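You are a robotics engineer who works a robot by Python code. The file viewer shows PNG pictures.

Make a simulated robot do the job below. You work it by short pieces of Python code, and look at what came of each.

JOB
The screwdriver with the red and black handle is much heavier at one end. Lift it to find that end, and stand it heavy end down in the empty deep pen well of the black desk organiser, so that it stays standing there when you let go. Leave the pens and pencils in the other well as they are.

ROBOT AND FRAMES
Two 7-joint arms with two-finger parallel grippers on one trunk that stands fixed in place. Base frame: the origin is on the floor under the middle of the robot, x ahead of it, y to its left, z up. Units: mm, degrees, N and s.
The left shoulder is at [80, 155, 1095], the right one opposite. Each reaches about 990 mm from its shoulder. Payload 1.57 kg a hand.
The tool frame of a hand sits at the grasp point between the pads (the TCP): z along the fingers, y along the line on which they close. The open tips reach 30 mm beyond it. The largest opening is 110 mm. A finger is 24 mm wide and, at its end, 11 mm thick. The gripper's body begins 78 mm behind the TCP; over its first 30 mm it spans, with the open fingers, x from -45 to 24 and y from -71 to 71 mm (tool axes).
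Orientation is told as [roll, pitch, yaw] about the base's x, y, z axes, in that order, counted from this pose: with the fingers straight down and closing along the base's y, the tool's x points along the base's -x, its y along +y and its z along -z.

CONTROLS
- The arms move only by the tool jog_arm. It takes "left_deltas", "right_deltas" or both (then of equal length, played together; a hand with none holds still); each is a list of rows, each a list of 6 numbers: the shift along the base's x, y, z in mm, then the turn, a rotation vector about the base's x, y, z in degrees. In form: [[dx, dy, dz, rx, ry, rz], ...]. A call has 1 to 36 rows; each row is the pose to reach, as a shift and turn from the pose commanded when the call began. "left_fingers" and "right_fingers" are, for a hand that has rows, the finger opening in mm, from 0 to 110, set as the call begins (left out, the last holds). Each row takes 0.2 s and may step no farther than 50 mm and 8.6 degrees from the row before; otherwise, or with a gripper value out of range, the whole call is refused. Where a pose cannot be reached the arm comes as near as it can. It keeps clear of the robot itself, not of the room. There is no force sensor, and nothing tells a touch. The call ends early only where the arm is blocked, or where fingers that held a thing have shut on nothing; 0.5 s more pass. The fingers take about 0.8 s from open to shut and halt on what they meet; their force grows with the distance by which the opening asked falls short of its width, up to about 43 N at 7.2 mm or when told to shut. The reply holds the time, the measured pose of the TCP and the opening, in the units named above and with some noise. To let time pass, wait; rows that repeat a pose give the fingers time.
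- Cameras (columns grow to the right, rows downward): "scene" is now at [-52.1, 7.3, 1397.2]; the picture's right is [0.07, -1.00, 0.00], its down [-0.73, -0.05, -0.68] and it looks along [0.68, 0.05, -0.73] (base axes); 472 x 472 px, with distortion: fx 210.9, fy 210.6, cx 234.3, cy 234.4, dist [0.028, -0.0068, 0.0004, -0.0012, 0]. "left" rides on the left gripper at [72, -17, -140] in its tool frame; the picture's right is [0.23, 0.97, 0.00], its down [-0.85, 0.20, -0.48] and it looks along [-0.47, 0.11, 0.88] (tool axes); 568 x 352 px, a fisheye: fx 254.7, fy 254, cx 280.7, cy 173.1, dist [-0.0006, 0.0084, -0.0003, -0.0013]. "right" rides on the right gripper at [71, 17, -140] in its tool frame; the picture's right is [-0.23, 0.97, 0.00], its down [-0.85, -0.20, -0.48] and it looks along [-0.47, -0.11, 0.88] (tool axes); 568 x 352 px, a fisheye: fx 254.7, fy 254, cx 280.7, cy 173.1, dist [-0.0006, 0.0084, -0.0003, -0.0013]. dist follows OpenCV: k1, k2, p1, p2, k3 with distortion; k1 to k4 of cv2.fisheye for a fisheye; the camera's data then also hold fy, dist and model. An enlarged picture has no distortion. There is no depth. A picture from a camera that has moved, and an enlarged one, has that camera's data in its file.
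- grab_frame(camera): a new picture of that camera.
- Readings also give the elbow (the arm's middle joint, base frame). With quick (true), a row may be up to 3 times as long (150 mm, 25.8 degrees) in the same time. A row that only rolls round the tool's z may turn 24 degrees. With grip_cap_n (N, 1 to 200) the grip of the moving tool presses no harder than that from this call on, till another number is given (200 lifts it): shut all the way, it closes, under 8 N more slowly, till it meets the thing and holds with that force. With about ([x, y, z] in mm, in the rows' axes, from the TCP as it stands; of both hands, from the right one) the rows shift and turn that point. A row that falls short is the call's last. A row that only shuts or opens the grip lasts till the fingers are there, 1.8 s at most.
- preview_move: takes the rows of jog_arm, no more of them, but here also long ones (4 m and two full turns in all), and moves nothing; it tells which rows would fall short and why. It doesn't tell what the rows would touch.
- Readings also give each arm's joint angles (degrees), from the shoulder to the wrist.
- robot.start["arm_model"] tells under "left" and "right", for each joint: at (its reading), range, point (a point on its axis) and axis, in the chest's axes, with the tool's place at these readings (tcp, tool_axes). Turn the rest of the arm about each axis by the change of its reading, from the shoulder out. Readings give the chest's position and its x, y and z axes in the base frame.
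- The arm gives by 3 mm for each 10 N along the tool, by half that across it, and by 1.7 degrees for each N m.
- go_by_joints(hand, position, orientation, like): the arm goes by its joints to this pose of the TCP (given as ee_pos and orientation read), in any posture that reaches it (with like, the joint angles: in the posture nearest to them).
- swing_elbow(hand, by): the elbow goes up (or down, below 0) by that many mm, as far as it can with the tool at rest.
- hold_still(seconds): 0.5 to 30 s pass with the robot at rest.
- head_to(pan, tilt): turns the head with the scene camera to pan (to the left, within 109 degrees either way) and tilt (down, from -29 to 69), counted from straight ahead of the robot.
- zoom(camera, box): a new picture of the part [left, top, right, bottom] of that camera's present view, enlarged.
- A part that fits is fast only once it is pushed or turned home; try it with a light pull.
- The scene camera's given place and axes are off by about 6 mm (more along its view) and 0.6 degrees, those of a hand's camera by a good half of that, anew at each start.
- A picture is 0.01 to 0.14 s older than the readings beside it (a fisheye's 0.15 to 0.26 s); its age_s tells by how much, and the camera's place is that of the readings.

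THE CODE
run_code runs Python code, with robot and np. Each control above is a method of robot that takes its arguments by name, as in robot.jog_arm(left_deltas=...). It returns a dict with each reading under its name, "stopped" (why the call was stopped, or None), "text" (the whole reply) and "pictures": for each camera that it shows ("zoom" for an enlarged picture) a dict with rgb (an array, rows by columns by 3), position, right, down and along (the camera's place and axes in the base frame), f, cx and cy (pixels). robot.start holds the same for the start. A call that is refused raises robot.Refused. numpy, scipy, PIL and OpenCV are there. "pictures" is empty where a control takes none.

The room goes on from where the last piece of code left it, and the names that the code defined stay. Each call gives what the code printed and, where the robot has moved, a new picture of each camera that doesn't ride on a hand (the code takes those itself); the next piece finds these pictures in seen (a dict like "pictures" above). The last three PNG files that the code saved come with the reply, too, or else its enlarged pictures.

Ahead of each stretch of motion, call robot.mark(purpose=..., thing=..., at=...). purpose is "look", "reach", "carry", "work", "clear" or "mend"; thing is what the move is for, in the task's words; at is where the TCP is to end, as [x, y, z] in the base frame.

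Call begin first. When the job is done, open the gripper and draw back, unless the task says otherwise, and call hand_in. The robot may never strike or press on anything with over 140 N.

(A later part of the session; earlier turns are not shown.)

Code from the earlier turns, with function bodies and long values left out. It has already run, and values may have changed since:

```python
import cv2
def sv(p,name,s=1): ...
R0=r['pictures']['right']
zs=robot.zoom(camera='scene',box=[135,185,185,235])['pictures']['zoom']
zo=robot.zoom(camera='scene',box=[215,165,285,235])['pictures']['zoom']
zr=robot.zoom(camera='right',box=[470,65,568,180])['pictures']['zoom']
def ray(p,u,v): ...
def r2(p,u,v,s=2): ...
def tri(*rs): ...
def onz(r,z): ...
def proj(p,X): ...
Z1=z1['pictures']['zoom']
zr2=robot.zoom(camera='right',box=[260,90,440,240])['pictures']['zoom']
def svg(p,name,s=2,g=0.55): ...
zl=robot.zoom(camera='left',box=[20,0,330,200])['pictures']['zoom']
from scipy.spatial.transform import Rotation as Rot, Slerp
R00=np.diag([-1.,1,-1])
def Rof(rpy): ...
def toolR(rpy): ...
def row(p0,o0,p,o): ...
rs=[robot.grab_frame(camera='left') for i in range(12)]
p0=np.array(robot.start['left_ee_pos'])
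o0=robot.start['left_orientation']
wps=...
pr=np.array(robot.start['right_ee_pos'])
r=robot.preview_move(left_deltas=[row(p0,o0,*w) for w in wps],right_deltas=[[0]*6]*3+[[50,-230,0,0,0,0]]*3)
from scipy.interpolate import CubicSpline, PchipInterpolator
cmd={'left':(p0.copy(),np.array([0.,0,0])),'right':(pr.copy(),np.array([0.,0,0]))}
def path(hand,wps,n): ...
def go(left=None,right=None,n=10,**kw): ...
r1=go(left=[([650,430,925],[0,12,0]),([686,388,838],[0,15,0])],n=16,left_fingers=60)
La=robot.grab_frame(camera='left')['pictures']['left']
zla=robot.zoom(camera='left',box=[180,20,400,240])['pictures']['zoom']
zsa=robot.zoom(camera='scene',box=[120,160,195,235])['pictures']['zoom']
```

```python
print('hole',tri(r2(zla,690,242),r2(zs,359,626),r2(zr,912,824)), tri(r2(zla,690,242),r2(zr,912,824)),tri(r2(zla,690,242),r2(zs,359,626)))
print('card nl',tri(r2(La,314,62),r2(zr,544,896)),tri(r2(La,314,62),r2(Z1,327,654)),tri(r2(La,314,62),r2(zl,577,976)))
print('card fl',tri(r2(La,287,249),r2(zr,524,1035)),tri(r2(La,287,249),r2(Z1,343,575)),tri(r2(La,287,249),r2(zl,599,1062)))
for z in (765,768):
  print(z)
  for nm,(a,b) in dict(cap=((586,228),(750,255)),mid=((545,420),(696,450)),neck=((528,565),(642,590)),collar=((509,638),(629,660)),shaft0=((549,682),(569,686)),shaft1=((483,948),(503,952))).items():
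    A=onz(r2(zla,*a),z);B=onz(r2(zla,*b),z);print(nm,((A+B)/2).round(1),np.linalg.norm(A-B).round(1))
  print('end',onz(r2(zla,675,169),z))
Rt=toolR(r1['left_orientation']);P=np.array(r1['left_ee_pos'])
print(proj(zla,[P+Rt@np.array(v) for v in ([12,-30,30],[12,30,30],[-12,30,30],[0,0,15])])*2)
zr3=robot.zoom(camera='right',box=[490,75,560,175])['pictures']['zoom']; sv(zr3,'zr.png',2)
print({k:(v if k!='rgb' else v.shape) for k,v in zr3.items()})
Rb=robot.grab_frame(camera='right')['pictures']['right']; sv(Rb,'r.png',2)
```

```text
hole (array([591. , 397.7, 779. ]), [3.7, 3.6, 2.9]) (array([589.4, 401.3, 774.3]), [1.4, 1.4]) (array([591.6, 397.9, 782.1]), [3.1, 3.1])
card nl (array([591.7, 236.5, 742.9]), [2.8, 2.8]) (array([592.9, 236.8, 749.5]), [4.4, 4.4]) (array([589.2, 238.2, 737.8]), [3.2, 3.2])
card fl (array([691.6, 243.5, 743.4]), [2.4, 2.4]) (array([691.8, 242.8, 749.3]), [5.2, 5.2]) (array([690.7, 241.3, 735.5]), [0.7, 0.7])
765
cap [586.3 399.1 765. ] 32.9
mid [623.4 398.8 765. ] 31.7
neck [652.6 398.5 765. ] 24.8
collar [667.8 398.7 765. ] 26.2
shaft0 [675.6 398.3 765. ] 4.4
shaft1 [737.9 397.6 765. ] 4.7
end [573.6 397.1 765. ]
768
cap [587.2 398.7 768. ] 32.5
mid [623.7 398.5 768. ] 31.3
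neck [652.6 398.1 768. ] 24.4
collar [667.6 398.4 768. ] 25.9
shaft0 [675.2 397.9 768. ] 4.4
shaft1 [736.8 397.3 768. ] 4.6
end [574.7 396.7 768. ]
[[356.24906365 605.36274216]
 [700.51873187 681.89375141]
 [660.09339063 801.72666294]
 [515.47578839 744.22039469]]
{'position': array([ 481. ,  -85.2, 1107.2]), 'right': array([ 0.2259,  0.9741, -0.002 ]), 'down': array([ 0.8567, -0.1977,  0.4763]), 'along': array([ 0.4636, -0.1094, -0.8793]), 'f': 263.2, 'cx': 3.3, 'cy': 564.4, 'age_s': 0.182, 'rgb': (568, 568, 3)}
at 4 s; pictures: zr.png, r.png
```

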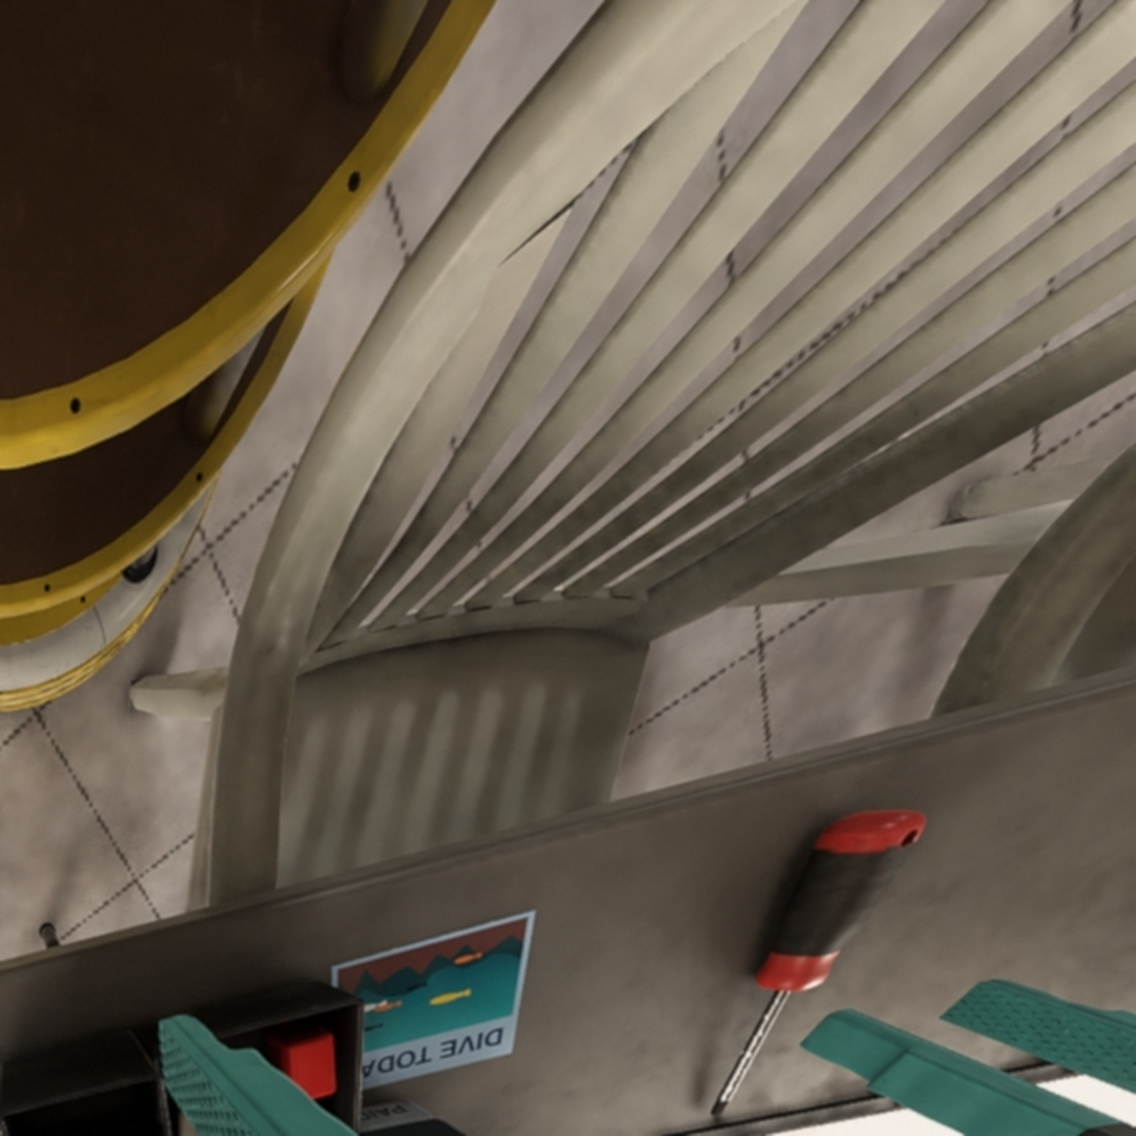

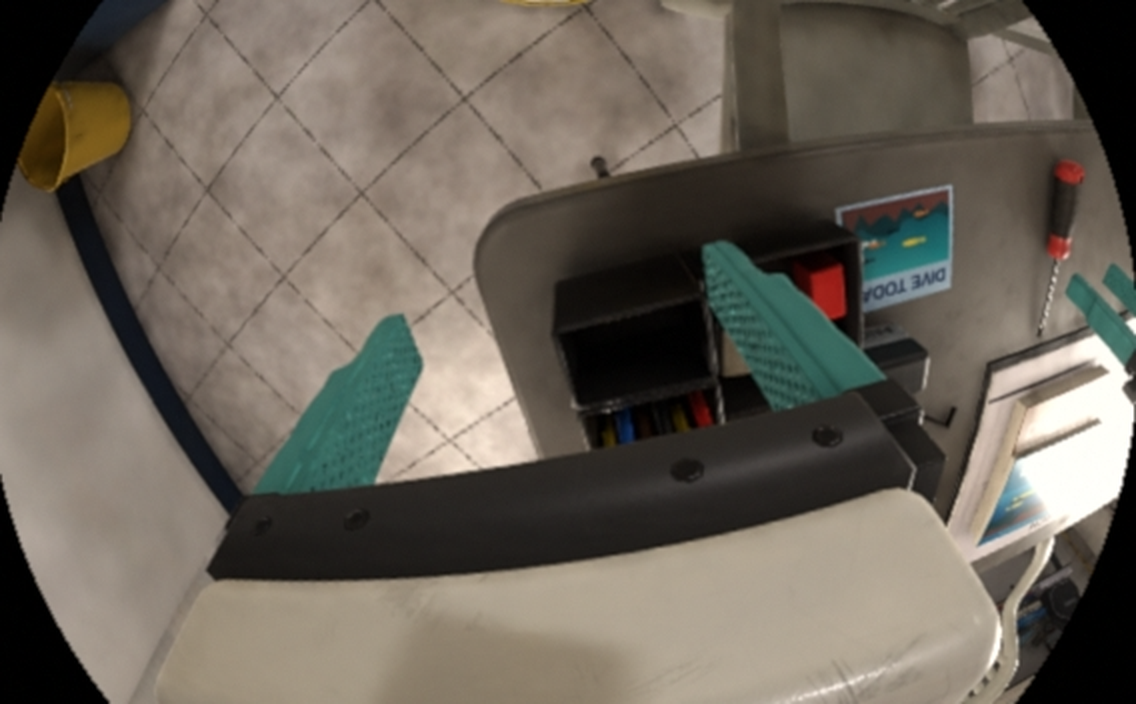

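```python
from scipy.optimize import least_squares
def corr(p,c):
    q=dict(p); M=np.stack([p['right'],p['down'],p['along']],1)
    q['position']=np.array(p['position'])+M@c[:3]
    M2=M@Rot.from_rotvec(c[3:],degrees=True).as_matrix()
    q['right'],q['down'],q['along']=M2.T
    return q
obs={
'cnl':[('L',La,314,62),('R',zr,544,896),('S',Z1,327,654),('L',zl,577,976)],
'cfl':[('L',La,287,249),('R',zr,524,1035),('S',Z1,343,575),('L',zl,599,1062)],
'cnr':[('S',zo,77,808),('R',zr2,948,204),('L',zl,429,956),('L',La,141,71)],
'hole':[('L',zla,690,242),('S',zs,359,626),('R',zr,912,824)],
'tip':[('S',zs,629,214),('R',zr,722,1093)],
'w_nr':[('S',zo,823,616),('R',zr2,95,590)],
'w_nl':[('S',zo,505,611),('R',zr2,508,483)],
'w_fl':[('S',zo,502,485),('R',zr2,541,708)],
'w_fr':[('S',zo,807,489),('R',zr2,156,795)],
'b_nr':[('S',zo,791,808),('R',zr2,97,452)],
'b_nl':[('S',zo,496,802),('R',zr2,432,366)],
't_nl':[('S',zo,91,683),('R',zr2,1029,290)],
}
PR=np.array(robot.start['right_ee_pos']);RR=toolR(robot.start['right_orientation'])
fl=lambda v:P+Rt@np.array(v); fr=lambda v:PR+RR@np.array(v)
known=[(fl([12,-30,30]),('L',zla,358,594)),(fl([12,30,30]),('L',zla,716,670)),(fl([-12,30,30]),('L',zla,674,783)),
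(fl([12,30,30]),('R',zr3,985,980)),(fl([-12,30,30]),('R',zr3,941,1017)),
(fr([12,55,30]),('S',zo,613,464)),(fr([12,55,30]),('R',zr2,506,345)),(fr([12,-55,30]),('R',R0,404,314)),(fr([-12,-55,30]),('R',R0,423,364)),(fr([12,-55,30]),('S',Z1,849,527))]
names=list(obs); ci={'S':0,'L':1,'R':2}
def res(x):
    C=x[:18].reshape(3,6); X=x[18:].reshape(-1,3); out=[]
    def e(Xp,o,smm):
        c,p,u,v=o; oo,d=r2(corr(p,C[ci[c]]),u,v); w=Xp-oo; L=np.linalg.norm(w)
        return np.cross(w,d)/np.hypot(smm,L*0.0015)
    for n,Xp in zip(names,X):
        for o in obs[n]: out+=list(e(Xp,o,0.6))
    for Xp,o in known: out+=list(e(Xp,o,1.0))
    out+=list(C[0]/[4,4,6,.4,.4,.4])+list(C[1]/[2,2,3,.25,.25,.25])+list(C[2]/[2,2,3,.25,.25,.25])
    return np.array(out)
def solve():
    global names,C,XX
    names=list(obs)
    x0=np.r_[np.zeros(18),np.concatenate([tri(*[r2(p,u,v) for c,p,u,v in obs[n]])[0] for n in names])]
    s=least_squares(res,x0,loss='soft_l1'); C=s.x[:18].reshape(3,6); XX=dict(zip(names,s.x[18:].reshape(-1,3)))
    sd=np.sqrt(np.diag(np.linalg.inv(s.jac.T@s.jac)))[18:].reshape(-1,3)
    print(C.round(2),s.cost)
    for n,d in zip(names,sd): print(n,XX[n].round(1),d.round(1))
solve()
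q=corr(zla,C[1]); z=XX['hole'][2]-15
for nm,(a,b) in dict(cap=((586,228),(750,255)),mid=((545,420),(696,450)),neck=((528,565),(642,590)),collar=((509,638),(629,660)),shaft0=((549,682),(569,686)),shaft1=((483,948),(503,952))).items():
    A=onz(r2(q,*a),z);B=onz(r2(q,*b),z);print(nm,((A+B)/2).round(1),np.linalg.norm(A-B).round(1))
print('collar',tri(r2(q,569,649),r2(corr(zs,C[0]),498,472),r2(corr(zr,C[2]),797,965)))
```

```text
[[ 4.34  2.78 -8.7  -0.48 -0.2   0.08]
 [-0.33  1.4   2.96 -0.25 -0.48  0.08]
 [ 0.96 -3.73  2.33  0.06 -0.2   0.27]] 17.283410271130172
cnl [592.7 235.8 739.1] [1.2 1.2 1.7]
cfl [692.5 241.7 740.5] [1.  1.2 1.8]
cnr [599.  109.8 741.6] [1.1 1.2 2. ]
hole [591.2 401.  769.7] [1.  1.1 1.8]
tip [774.7 393.6 747.6] [3.2 3.9 3.6]
w_nr [ 618.5 -122.4  819.7] [2.9 1.2 4.5]
w_nl [613.6 -25.2 819.9] [2.3 1.1 3.7]
w_fl [675.  -23.3 820.5] [3.7 1.2 4.5]
w_fr [ 677.2 -120.8  822.5] [5.  1.3 6. ]
b_nr [ 615.  -122.4  739.4] [2.6 1.3 4.8]
b_nl [611.9 -26.  739.2] [2.3 1.1 4.2]
t_nl [608.7 105.1 786.6] [1.8 1.7 3. ]
cap [587.8 399.  754.7] 33.9
mid [625.9 398.6 754.7] 32.6
neck [656.1 398.2 754.7] 25.5
collar [671.8 398.4 754.7] 27.1
shaft0 [679.8 397.8 754.7] 4.5
shaft1 [744.4 397.  754.7] 4.8
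collar (array([673.1, 398.8, 749.3]), [0.9, 2.6, 3.1])
at 4 s; pictures: none, as the robot has not moved
```

```python
robot.mark(purpose='reach',thing='screwdriver with the red and black handle',at=[676.5,398,775])
r2_=go(left=[([677.8,399.5,775.5],[0,15,-0.6])],n=6,left_fingers=50)
Lb=robot.grab_frame(camera='left')['pictures']['left']; sv(Lb,'l.png',2)
zlb=robot.zoom(camera='left',box=[180,0,400,220])['pictures']['zoom']; sv(zlb,'zl.png',2)
zrb=robot.zoom(camera='right',box=[505,85,545,165])['pictures']['zoom']; sv(zrb,'zr.png',2)
print(zrb['f'])
```

```text
max step 15.4 0.1
None
clock: 5.9
left_ee_pos: [676.3, 397.6, 776.3]
left_orientation: [-0.1, 15.0, -0.4]
left_grip_width: 50.2
left_joint angles: [7.0, 74.4, -37.5, 50.2, 23.1, 72.8, -30.9]
left_elbow: [462.7, 238.9, 1157.4]
right_ee_pos: [550.5, -103.2, 967.1]
right_orientation: [-0.1, 0.2, 0.1]
right_grip_width: 110.2
right_joint angles: [-8.2, 26.0, 0.4, 110.8, -13.2, 45.2, 18.1]
right_elbow: [284.5, -179.4, 1429.4]
left joints allow a turn about the tool's z of: [160.0, -210.0]
chest position: [84.4, 0.2, 1094.0]
chest axes: [[1.0, 0.0, -0.0039], [0.0, 1.0, -0.0006], [0.0039, 0.0006, 1.0]]
head pan, tilt: [3.9, 46.8]
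954.9
at 6 s; pictures: scene, l.png, zl.png, zr.png
```

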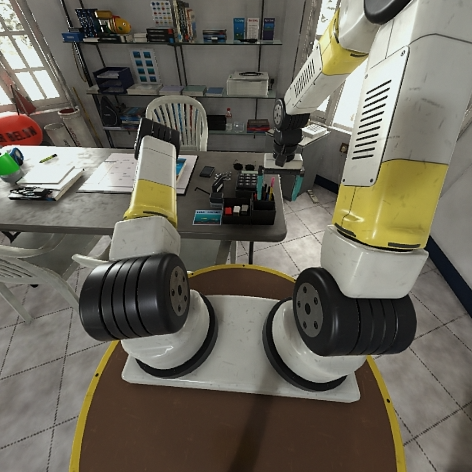

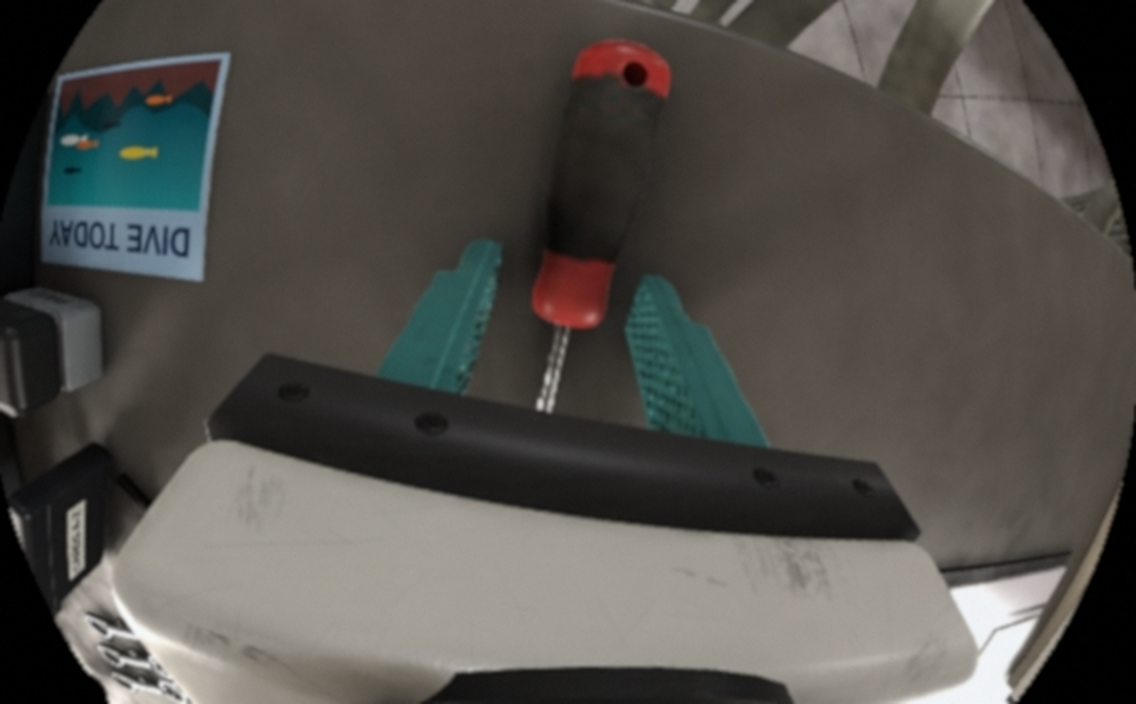

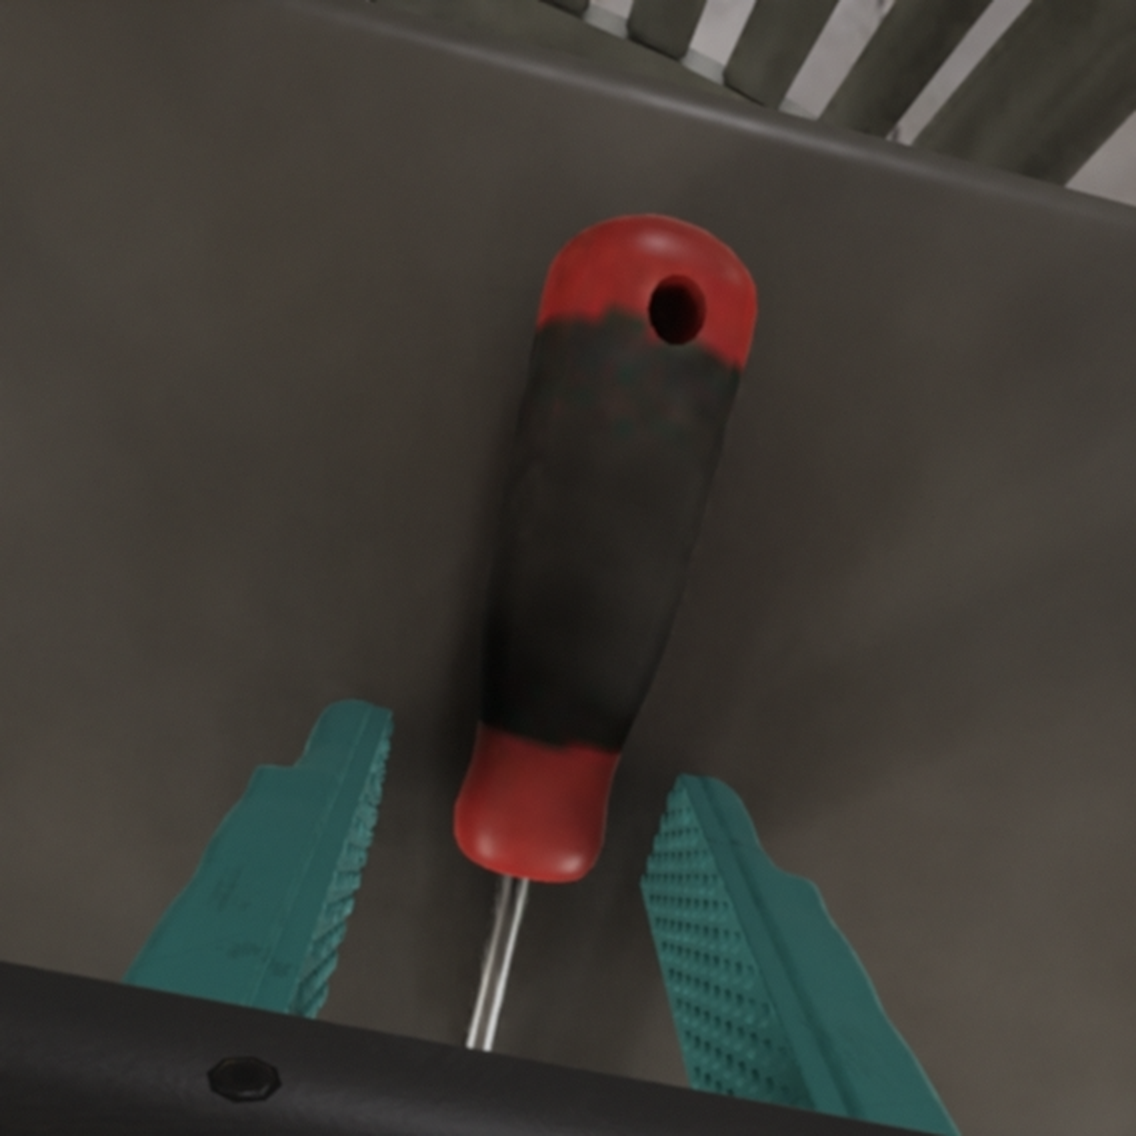

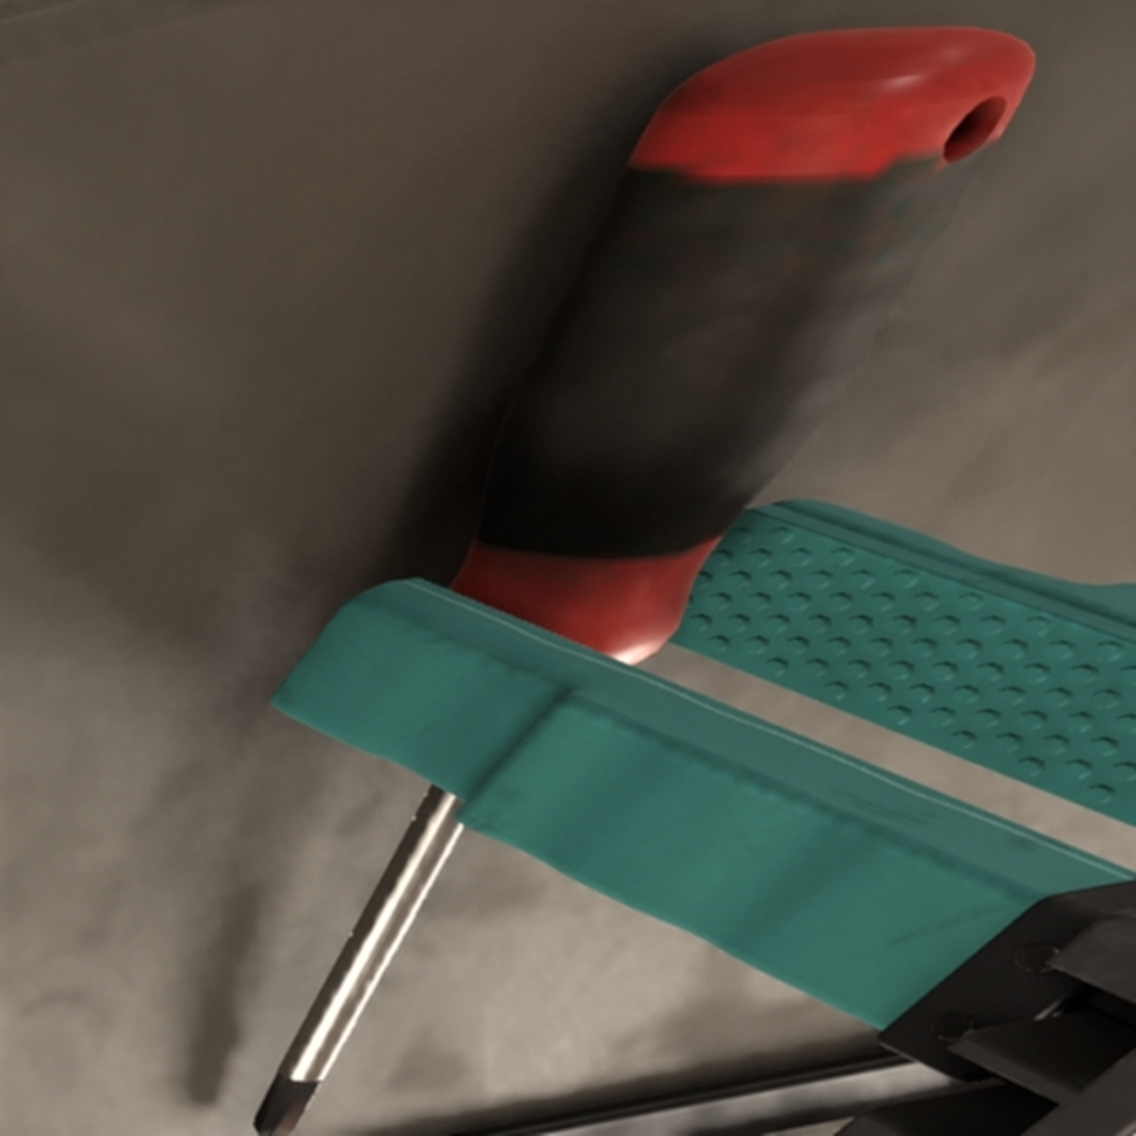

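```python
obs['hole'].append(('L',zlb,677,309)); obs['hole'].append(('R',zrb,974,129))
obs['cnl'].append(('L',Lb,230,52)); obs['cfl'].append(('L',Lb,203,281)); obs['cnr'].append(('L',Lb,58,75))
Pb=np.array(r2_['left_ee_pos']);Rb_=toolR(r2_['left_orientation']); fb=lambda v:Pb+Rb_@np.array(v)
known+= [(fb([11,25,30]),('R',zrb,747,509)),(fb([11,-25,30]),('L',zlb,392,711)),(fb([11,25,30]),('L',zlb,680,775)),(fb([-11,25,30]),('L',zlb,641,883))]
solve()
qa=corr(zla,C[1]);qb=corr(zlb,C[1])
for z in (748,751,754,757):
    o=[]
    for q,(a,b) in ((qa,((509,638),(629,660))),(qb,((455,815),(604,845)))):
        A=onz(r2(q,*a),z);B=onz(r2(q,*b),z);o+=[((A+B)/2).round(1),np.linalg.norm(A-B).round(2)]
    print(z,o,(Rb_.T@(o[2]-Pb)).round(1))
# shaft line: plane from left cam, rays from right cam
o1,d1=r2(qb,516,880);_,d2=r2(qb,479,1048);n=np.cross(d1,d2)
for uv in ((446,800),(306,1080),(266,1134)):
    o,d=r2(corr(zrb,C[2]),*uv);X=o+d*((o1-o)@n)/(d@n);print(X.round(1),(Rb_.T@(X-Pb)).round(1))
```

```text
[[ 3.96  2.42 -9.81 -0.53 -0.19  0.1 ]
 [-1.6   3.03  1.29 -0.22 -0.16  0.21]
 [ 0.95 -3.84  2.55  0.03 -0.22  0.3 ]] 29.26630828988039
cnl [593.7 236.6 737.6] [0.9 1.1 1.4]
cfl [693.5 242.1 739.1] [0.8 1.1 1.6]
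cnr [599.9 110.7 739.2] [1.  1.1 1.8]
hole [591.9 402.  768.6] [0.8 0.8 1.4]
tip [776.  394.6 746.3] [3.1 3.8 3.5]
w_nr [ 618.9 -122.7  818.9] [2.9 1.2 4.5]
w_nl [614.1 -25.2 819.1] [2.3 1.1 3.7]
w_fl [675.7 -23.3 819.5] [3.6 1.2 4.5]
w_fr [ 677.8 -121.1  821.6] [5.  1.3 6. ]
b_nr [ 615.6 -122.7  738.3] [2.6 1.3 4.8]
b_nl [612.4 -26.  738.1] [2.3 1.1 4.2]
t_nl [609.3 105.4 785.5] [1.7 1.7 2.9]
748 [array([673.5, 399.6, 748. ]), np.float64(28.12), array([672.5, 399.7, 748. ]), np.float64(27.4)] [-3.6  2.1 28.3]
751 [array([673.3, 399.3, 751. ]), np.float64(27.82), array([672. , 399.4, 751. ]), np.float64(27.0)] [-2.4  1.8 25.6]
754 [array([673.1, 398.9, 754. ]), np.float64(27.42), array([671.7, 399.1, 754. ]), np.float64(26.4)] [-1.3  1.5 22.7]
757 [array([672.9, 398.6, 757. ]), np.float64(27.12), array([671.2, 398.8, 757. ]), np.float64(26.0)] [-0.1  1.2 20. ]
[706.6 399.3 746.2] [-37.    2.   21.2]
[768.2 399.4 744.3] [-97.1   2.5   7.1]
[782.5 399.7 741.7] [-111.5    2.8    5.9]
at 6 s; pictures: none, as the robot has not moved
```

```python
robot.mark(purpose='reach',thing='screwdriver with the red and black handle',at=[677.3,398.6,772.3])
r3=go(left=[([678.8,400.5,771.5],[0,15,-0.6])],n=2,left_fingers=0,grip_cap_n=4)
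zlc=robot.zoom(camera='left',box=[180,0,400,220])['pictures']['zoom']; sv(zlc,'zl.png',2)
zrc=robot.zoom(camera='right',box=[505,85,545,165])['pictures']['zoom']; sv(zrc,'zr.png',2)
```

```text
max step 2.1 0.0
None
clock: 7.8
left_ee_pos: [676.7, 399.6, 770.0]
left_orientation: [-0.2, 15.1, -0.8]
left_grip_width: 27.0
left_joint angles: [7.4, 75.1, -37.3, 49.1, 23.0, 72.9, -31.1]
left_elbow: [462.3, 241.3, 1153.7]
right_ee_pos: [550.6, -103.2, 967.1]
right_orientation: [-0.1, 0.2, 0.1]
right_grip_width: 110.2
right_joint angles: [-8.2, 26.1, 0.4, 110.8, -13.2, 45.2, 18.1]
right_elbow: [284.5, -179.4, 1429.4]
left joints allow a turn about the tool's z of: [160.0, -210.0]
chest position: [84.4, 0.2, 1094.0]
chest axes: [[1.0, 0.0, -0.0039], [0.0, 1.0, -0.0006], [0.0039, 0.0006, 1.0]]
head pan, tilt: [3.9, 46.8]
at 8 s; pictures: scene, zl.png, zr.png
```

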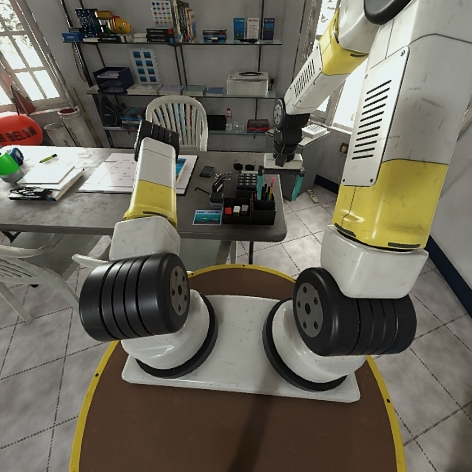

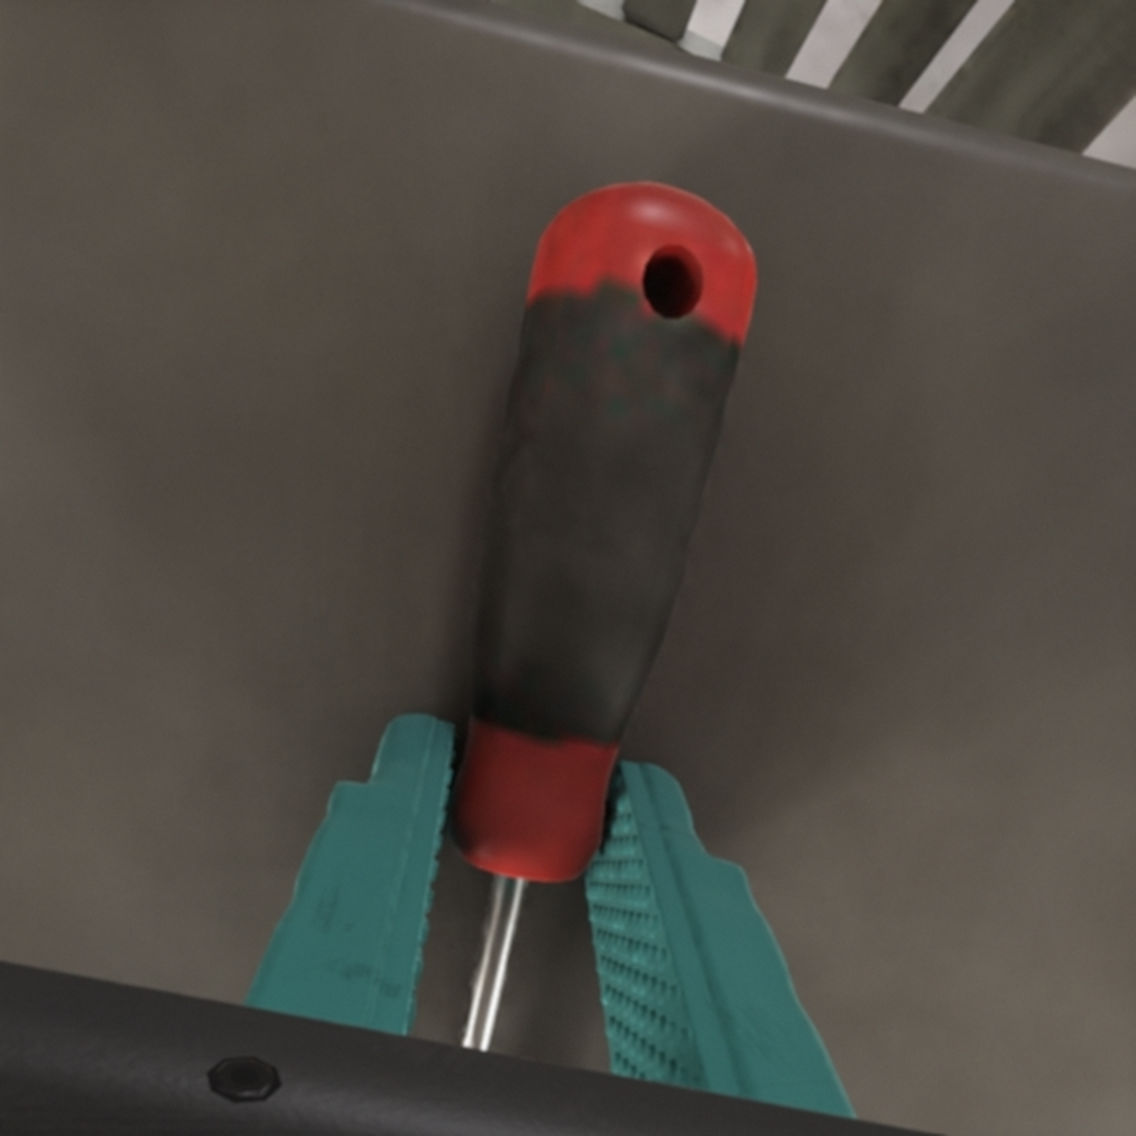

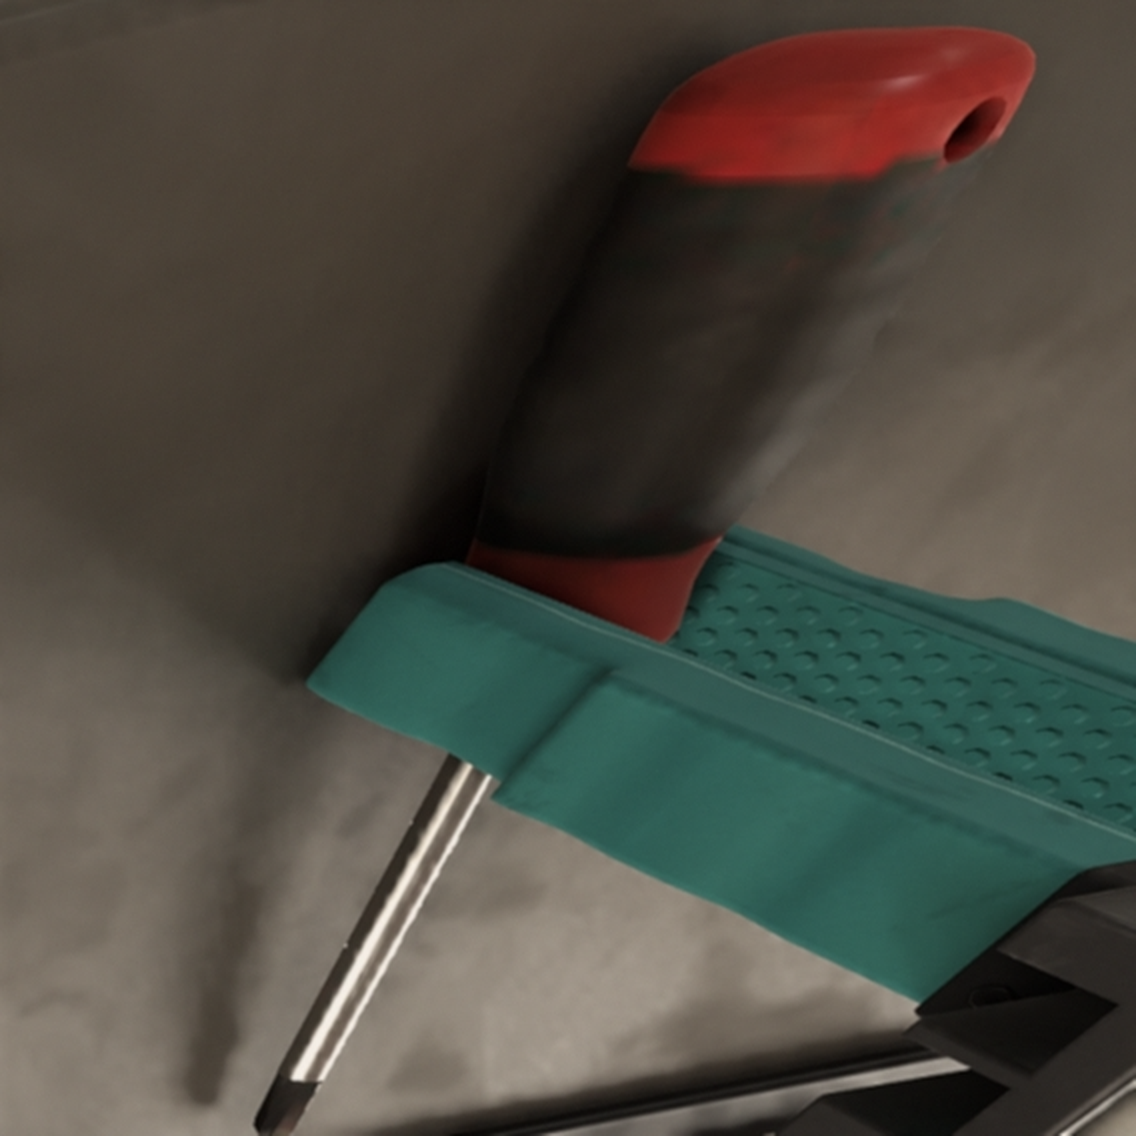

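```python
robot.mark(purpose='carry',thing='screwdriver, lifted at its middle to find the heavy end',at=[674,399.6,800])
r4=go(left=[([676,400.5,801.5],[0,15,-0.6])],n=5)
zld=robot.zoom(camera='left',box=[180,0,400,220])['pictures']['zoom']; sv(zld,'zl.png',2)
zrd=robot.zoom(camera='right',box=[500,75,556,175])['pictures']['zoom']; sv(zrd,'zr.png',2)
Rd=robot.grab_frame(camera='right')['pictures']['right']; sv(Rd,'r.png',2)
```

```text
max step 8.9 0.0
None
clock: 9.3
left_ee_pos: [675.1, 399.0, 801.6]
left_orientation: [0.2, 15.2, -0.8]
left_grip_width: 27.1
left_joint angles: [6.2, 71.8, -37.7, 51.7, 22.0, 73.7, -31.4]
left_elbow: [454.6, 235.1, 1177.9]
right_ee_pos: [550.6, -103.2, 967.0]
right_orientation: [-0.1, 0.2, 0.1]
right_grip_width: 110.2
right_joint angles: [-8.2, 26.1, 0.4, 110.8, -13.2, 45.2, 18.1]
right_elbow: [284.5, -179.4, 1429.4]
left joints allow a turn about the tool's z of: [160.0, -220.0]
chest position: [84.4, 0.2, 1094.0]
chest axes: [[1.0, 0.0, -0.0039], [0.0, 1.0, -0.0006], [0.0039, 0.0006, 1.0]]
head pan, tilt: [3.9, 46.8]
at 9 s; pictures: scene, zl.png, zr.png, r.png
```

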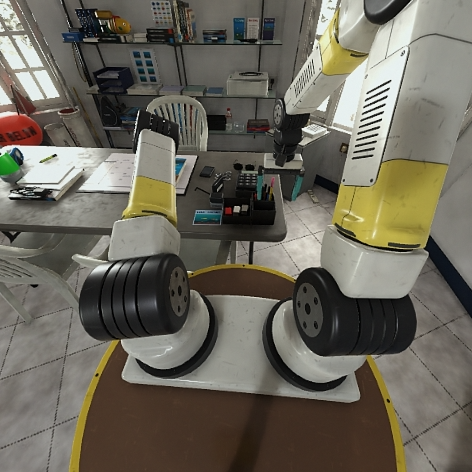

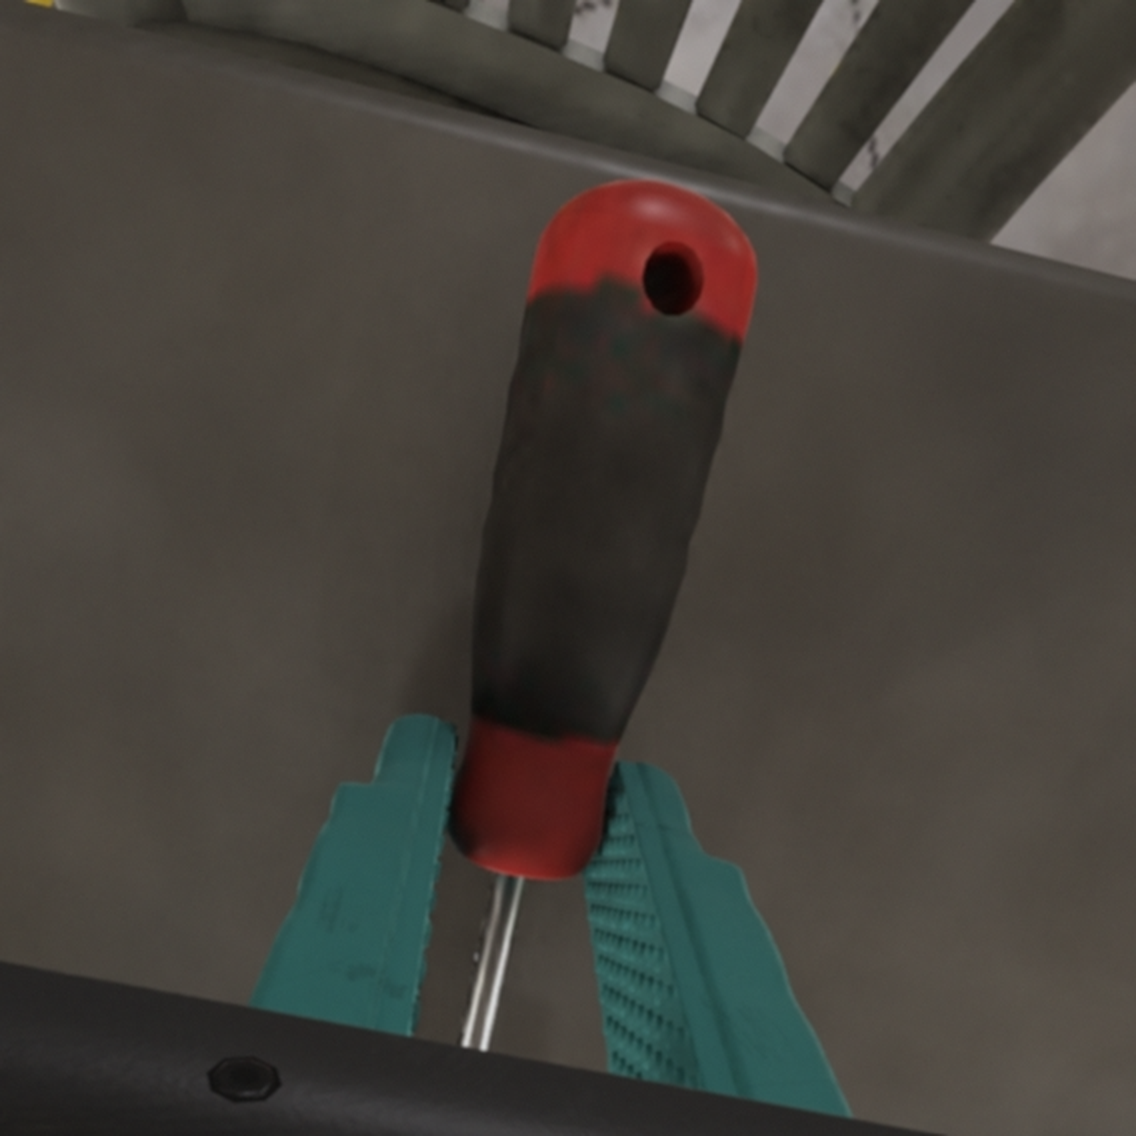

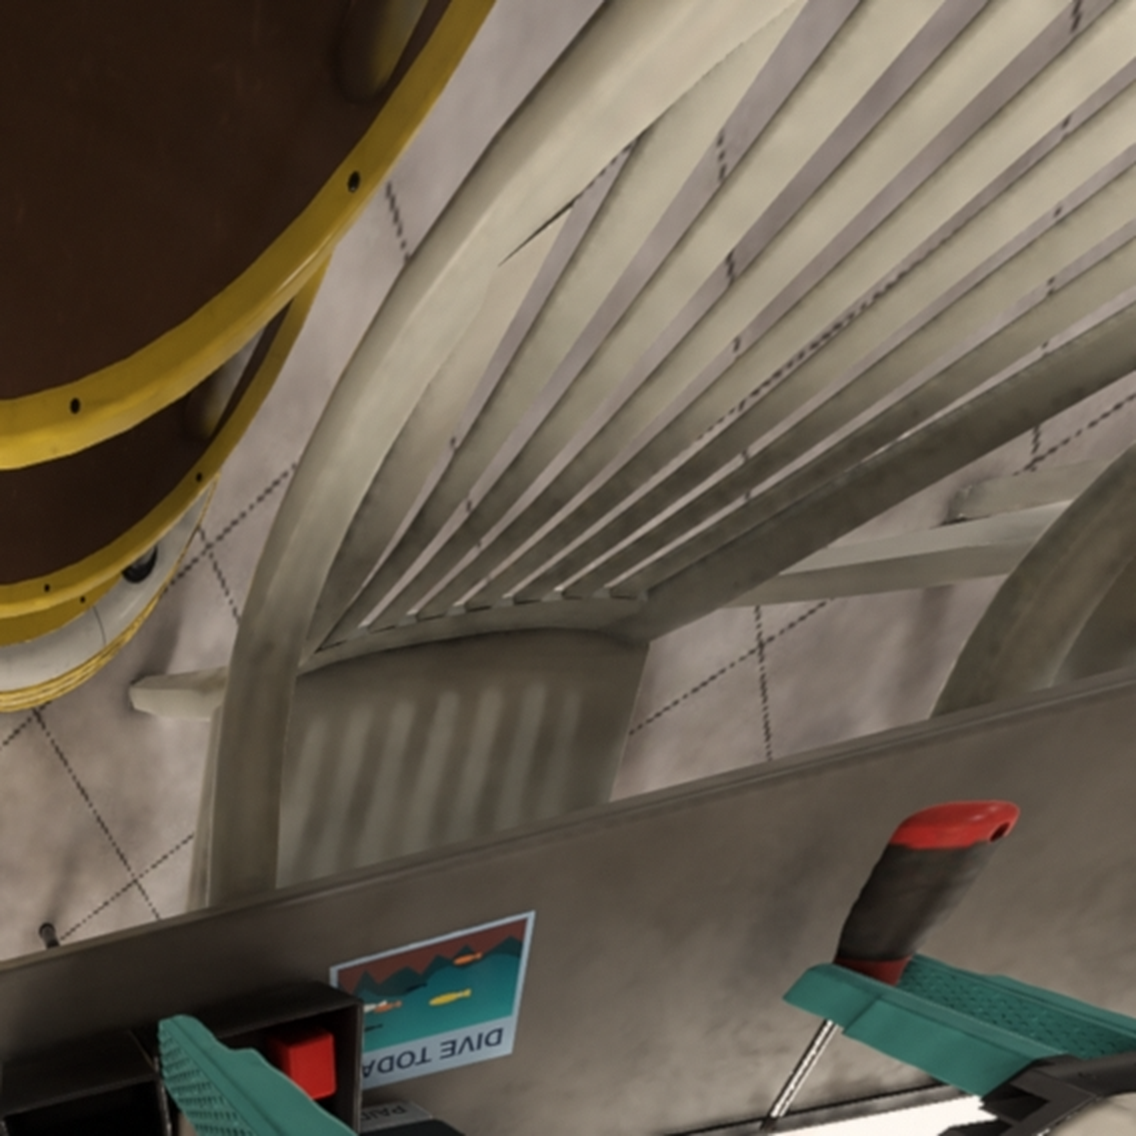

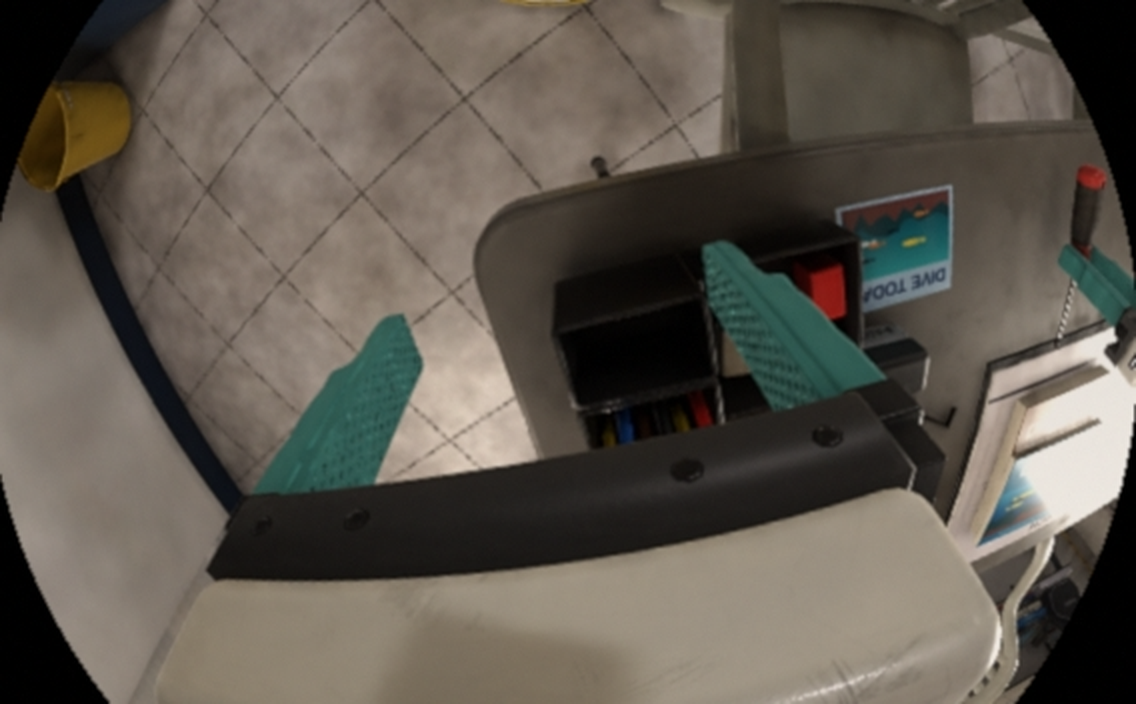

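```python
def aff(a,b,box,mode=cv2.MOTION_AFFINE,ch='red'):
    def f(p):
        x=p['rgb'].astype(np.float32)+5
        g=(x[...,0]-x[...,1])/x.sum(2)
        return cv2.GaussianBlur(g,(0,0),1.0)[box[1]:box[3],box[0]:box[2]].copy()
    W=np.eye(2,3,dtype=np.float32)
    cc,W=cv2.findTransformECC(f(a),f(b),W,mode,(3,200,1e-7),None,1)
    c=np.array([(box[2]-box[0])/2,(box[3]-box[1])/2,1])
    return round(cc,4),W[:,:2].round(4).tolist(),(W@c-c[:2]).round(2)
print('cap',aff(zlc,zld,(250,80,392,185)))
print('collar',aff(zlc,zld,(232,345,305,452),cv2.MOTION_TRANSLATION))
print('finger',aff(zlc,zld,(130,345,215,470),cv2.MOTION_TRANSLATION))
zre=robot.zoom(camera='right',box=[522,84,552,170])['pictures']['zoom']; sv(zre,'zr.png',2); print(zre['f'])
```

```text
cap (0.9981, [[0.9965000152587891, -9.999999747378752e-05], [-0.00039999998989515007, 0.9968000054359436]], array([ 0.25, -1.5 ]))
collar (0.9977, [[1.0, 0.0], [0.0, 1.0]], array([-0.01, -1.17]))
finger (0.9966, [[1.0, 0.0], [0.0, 1.0]], array([1.7 , 0.45]))
922.8
at 9 s; pictures: zr.png
```

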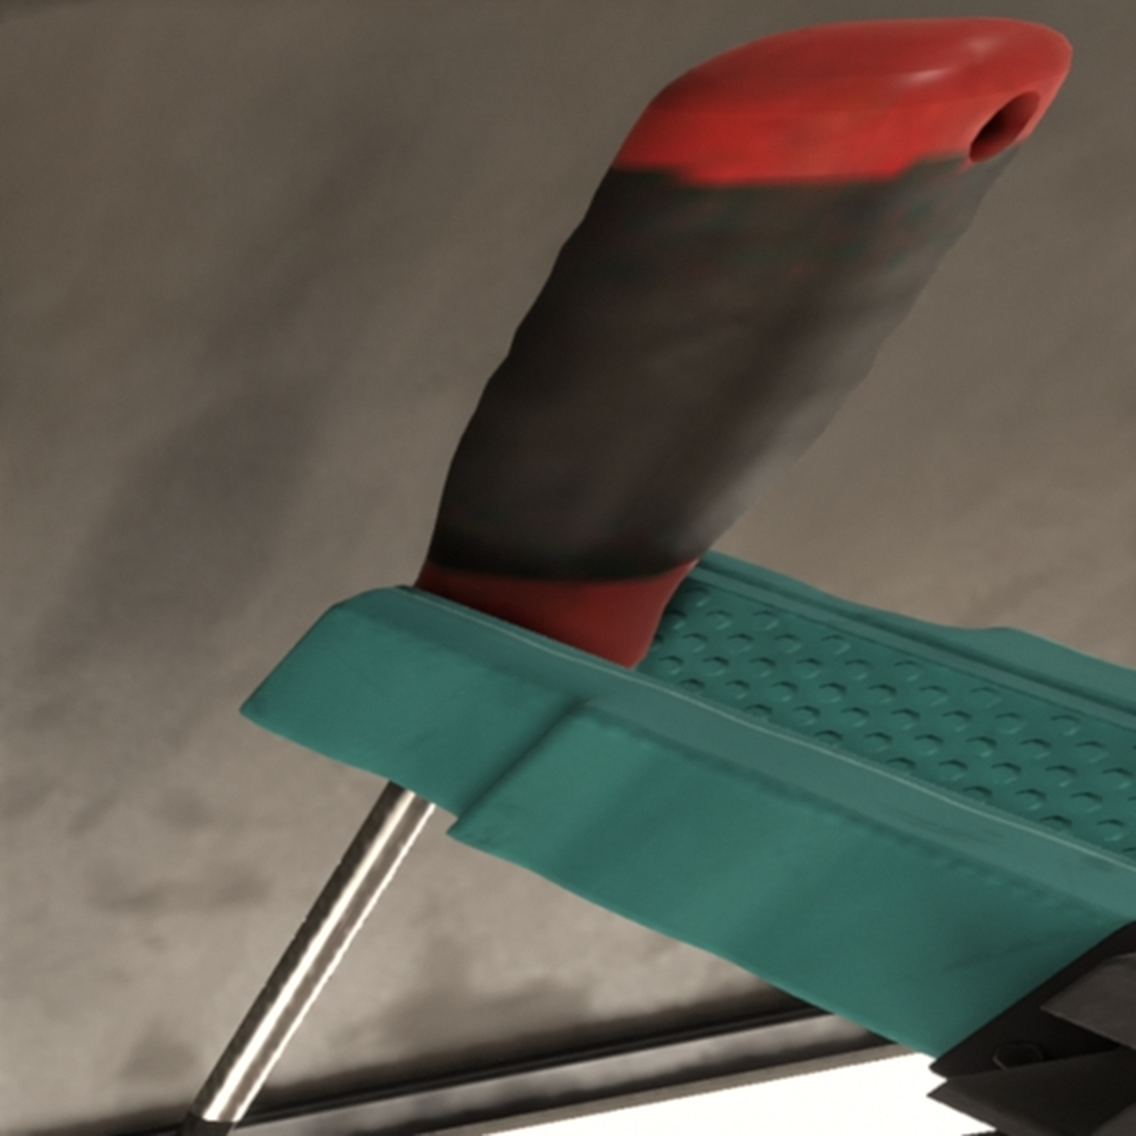

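```python
robot.mark(purpose='work',thing='screwdriver, pinch eased so that its heavy end droops',at=[675,399,801.5])
r5=robot.jog_arm(left_deltas=[[0]*6],left_fingers=0,grip_cap_n=2); print(r5['stopped'],r5['text'])
zle=robot.zoom(camera='left',box=[180,0,400,220])['pictures']['zoom']; sv(zle,'zl.png',2)
zrf=robot.zoom(camera='right',box=[522,84,552,170])['pictures']['zoom']; sv(zrf,'zr.png',2)
try: print('cap',aff(zlc,zle,(250,80,392,185)))
except Exception as e: print(e)
```

```text
None clock: 9.6
left_ee_pos: [674.7, 399.4, 801.8]
left_orientation: [0.2, 15.2, -0.8]
left_grip_width: 27.1
left_joint angles: [6.2, 71.7, -37.7, 51.7, 21.9, 73.8, -31.4]
left_elbow: [458.4, 234.9, 1178.2]
right_ee_pos: [550.6, -103.2, 967.0]
right_orientation: [-0.1, 0.2, 0.1]
right_grip_width: 110.2
right_joint angles: [-8.2, 26.1, 0.4, 110.8, -13.2, 45.2, 18.1]
right_elbow: [284.5, -179.4, 1429.4]
left joints allow a turn about the tool's z of: [160.0, -220.0]
chest position: [84.4, 0.2, 1094.0]
chest axes: [[1.0, 0.0, -0.0039], [0.0, 1.0, -0.0006], [0.0039, 0.0006, 1.0]]
head pan, tilt: [3.9, 46.8]
cap (0.9979, [[0.996399998664856, -0.0], [-0.000699999975040555, 0.9965999722480774]], array([ 0.23, -1.52]))
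at 10 s; pictures: scene, zl.png, zr.png
```

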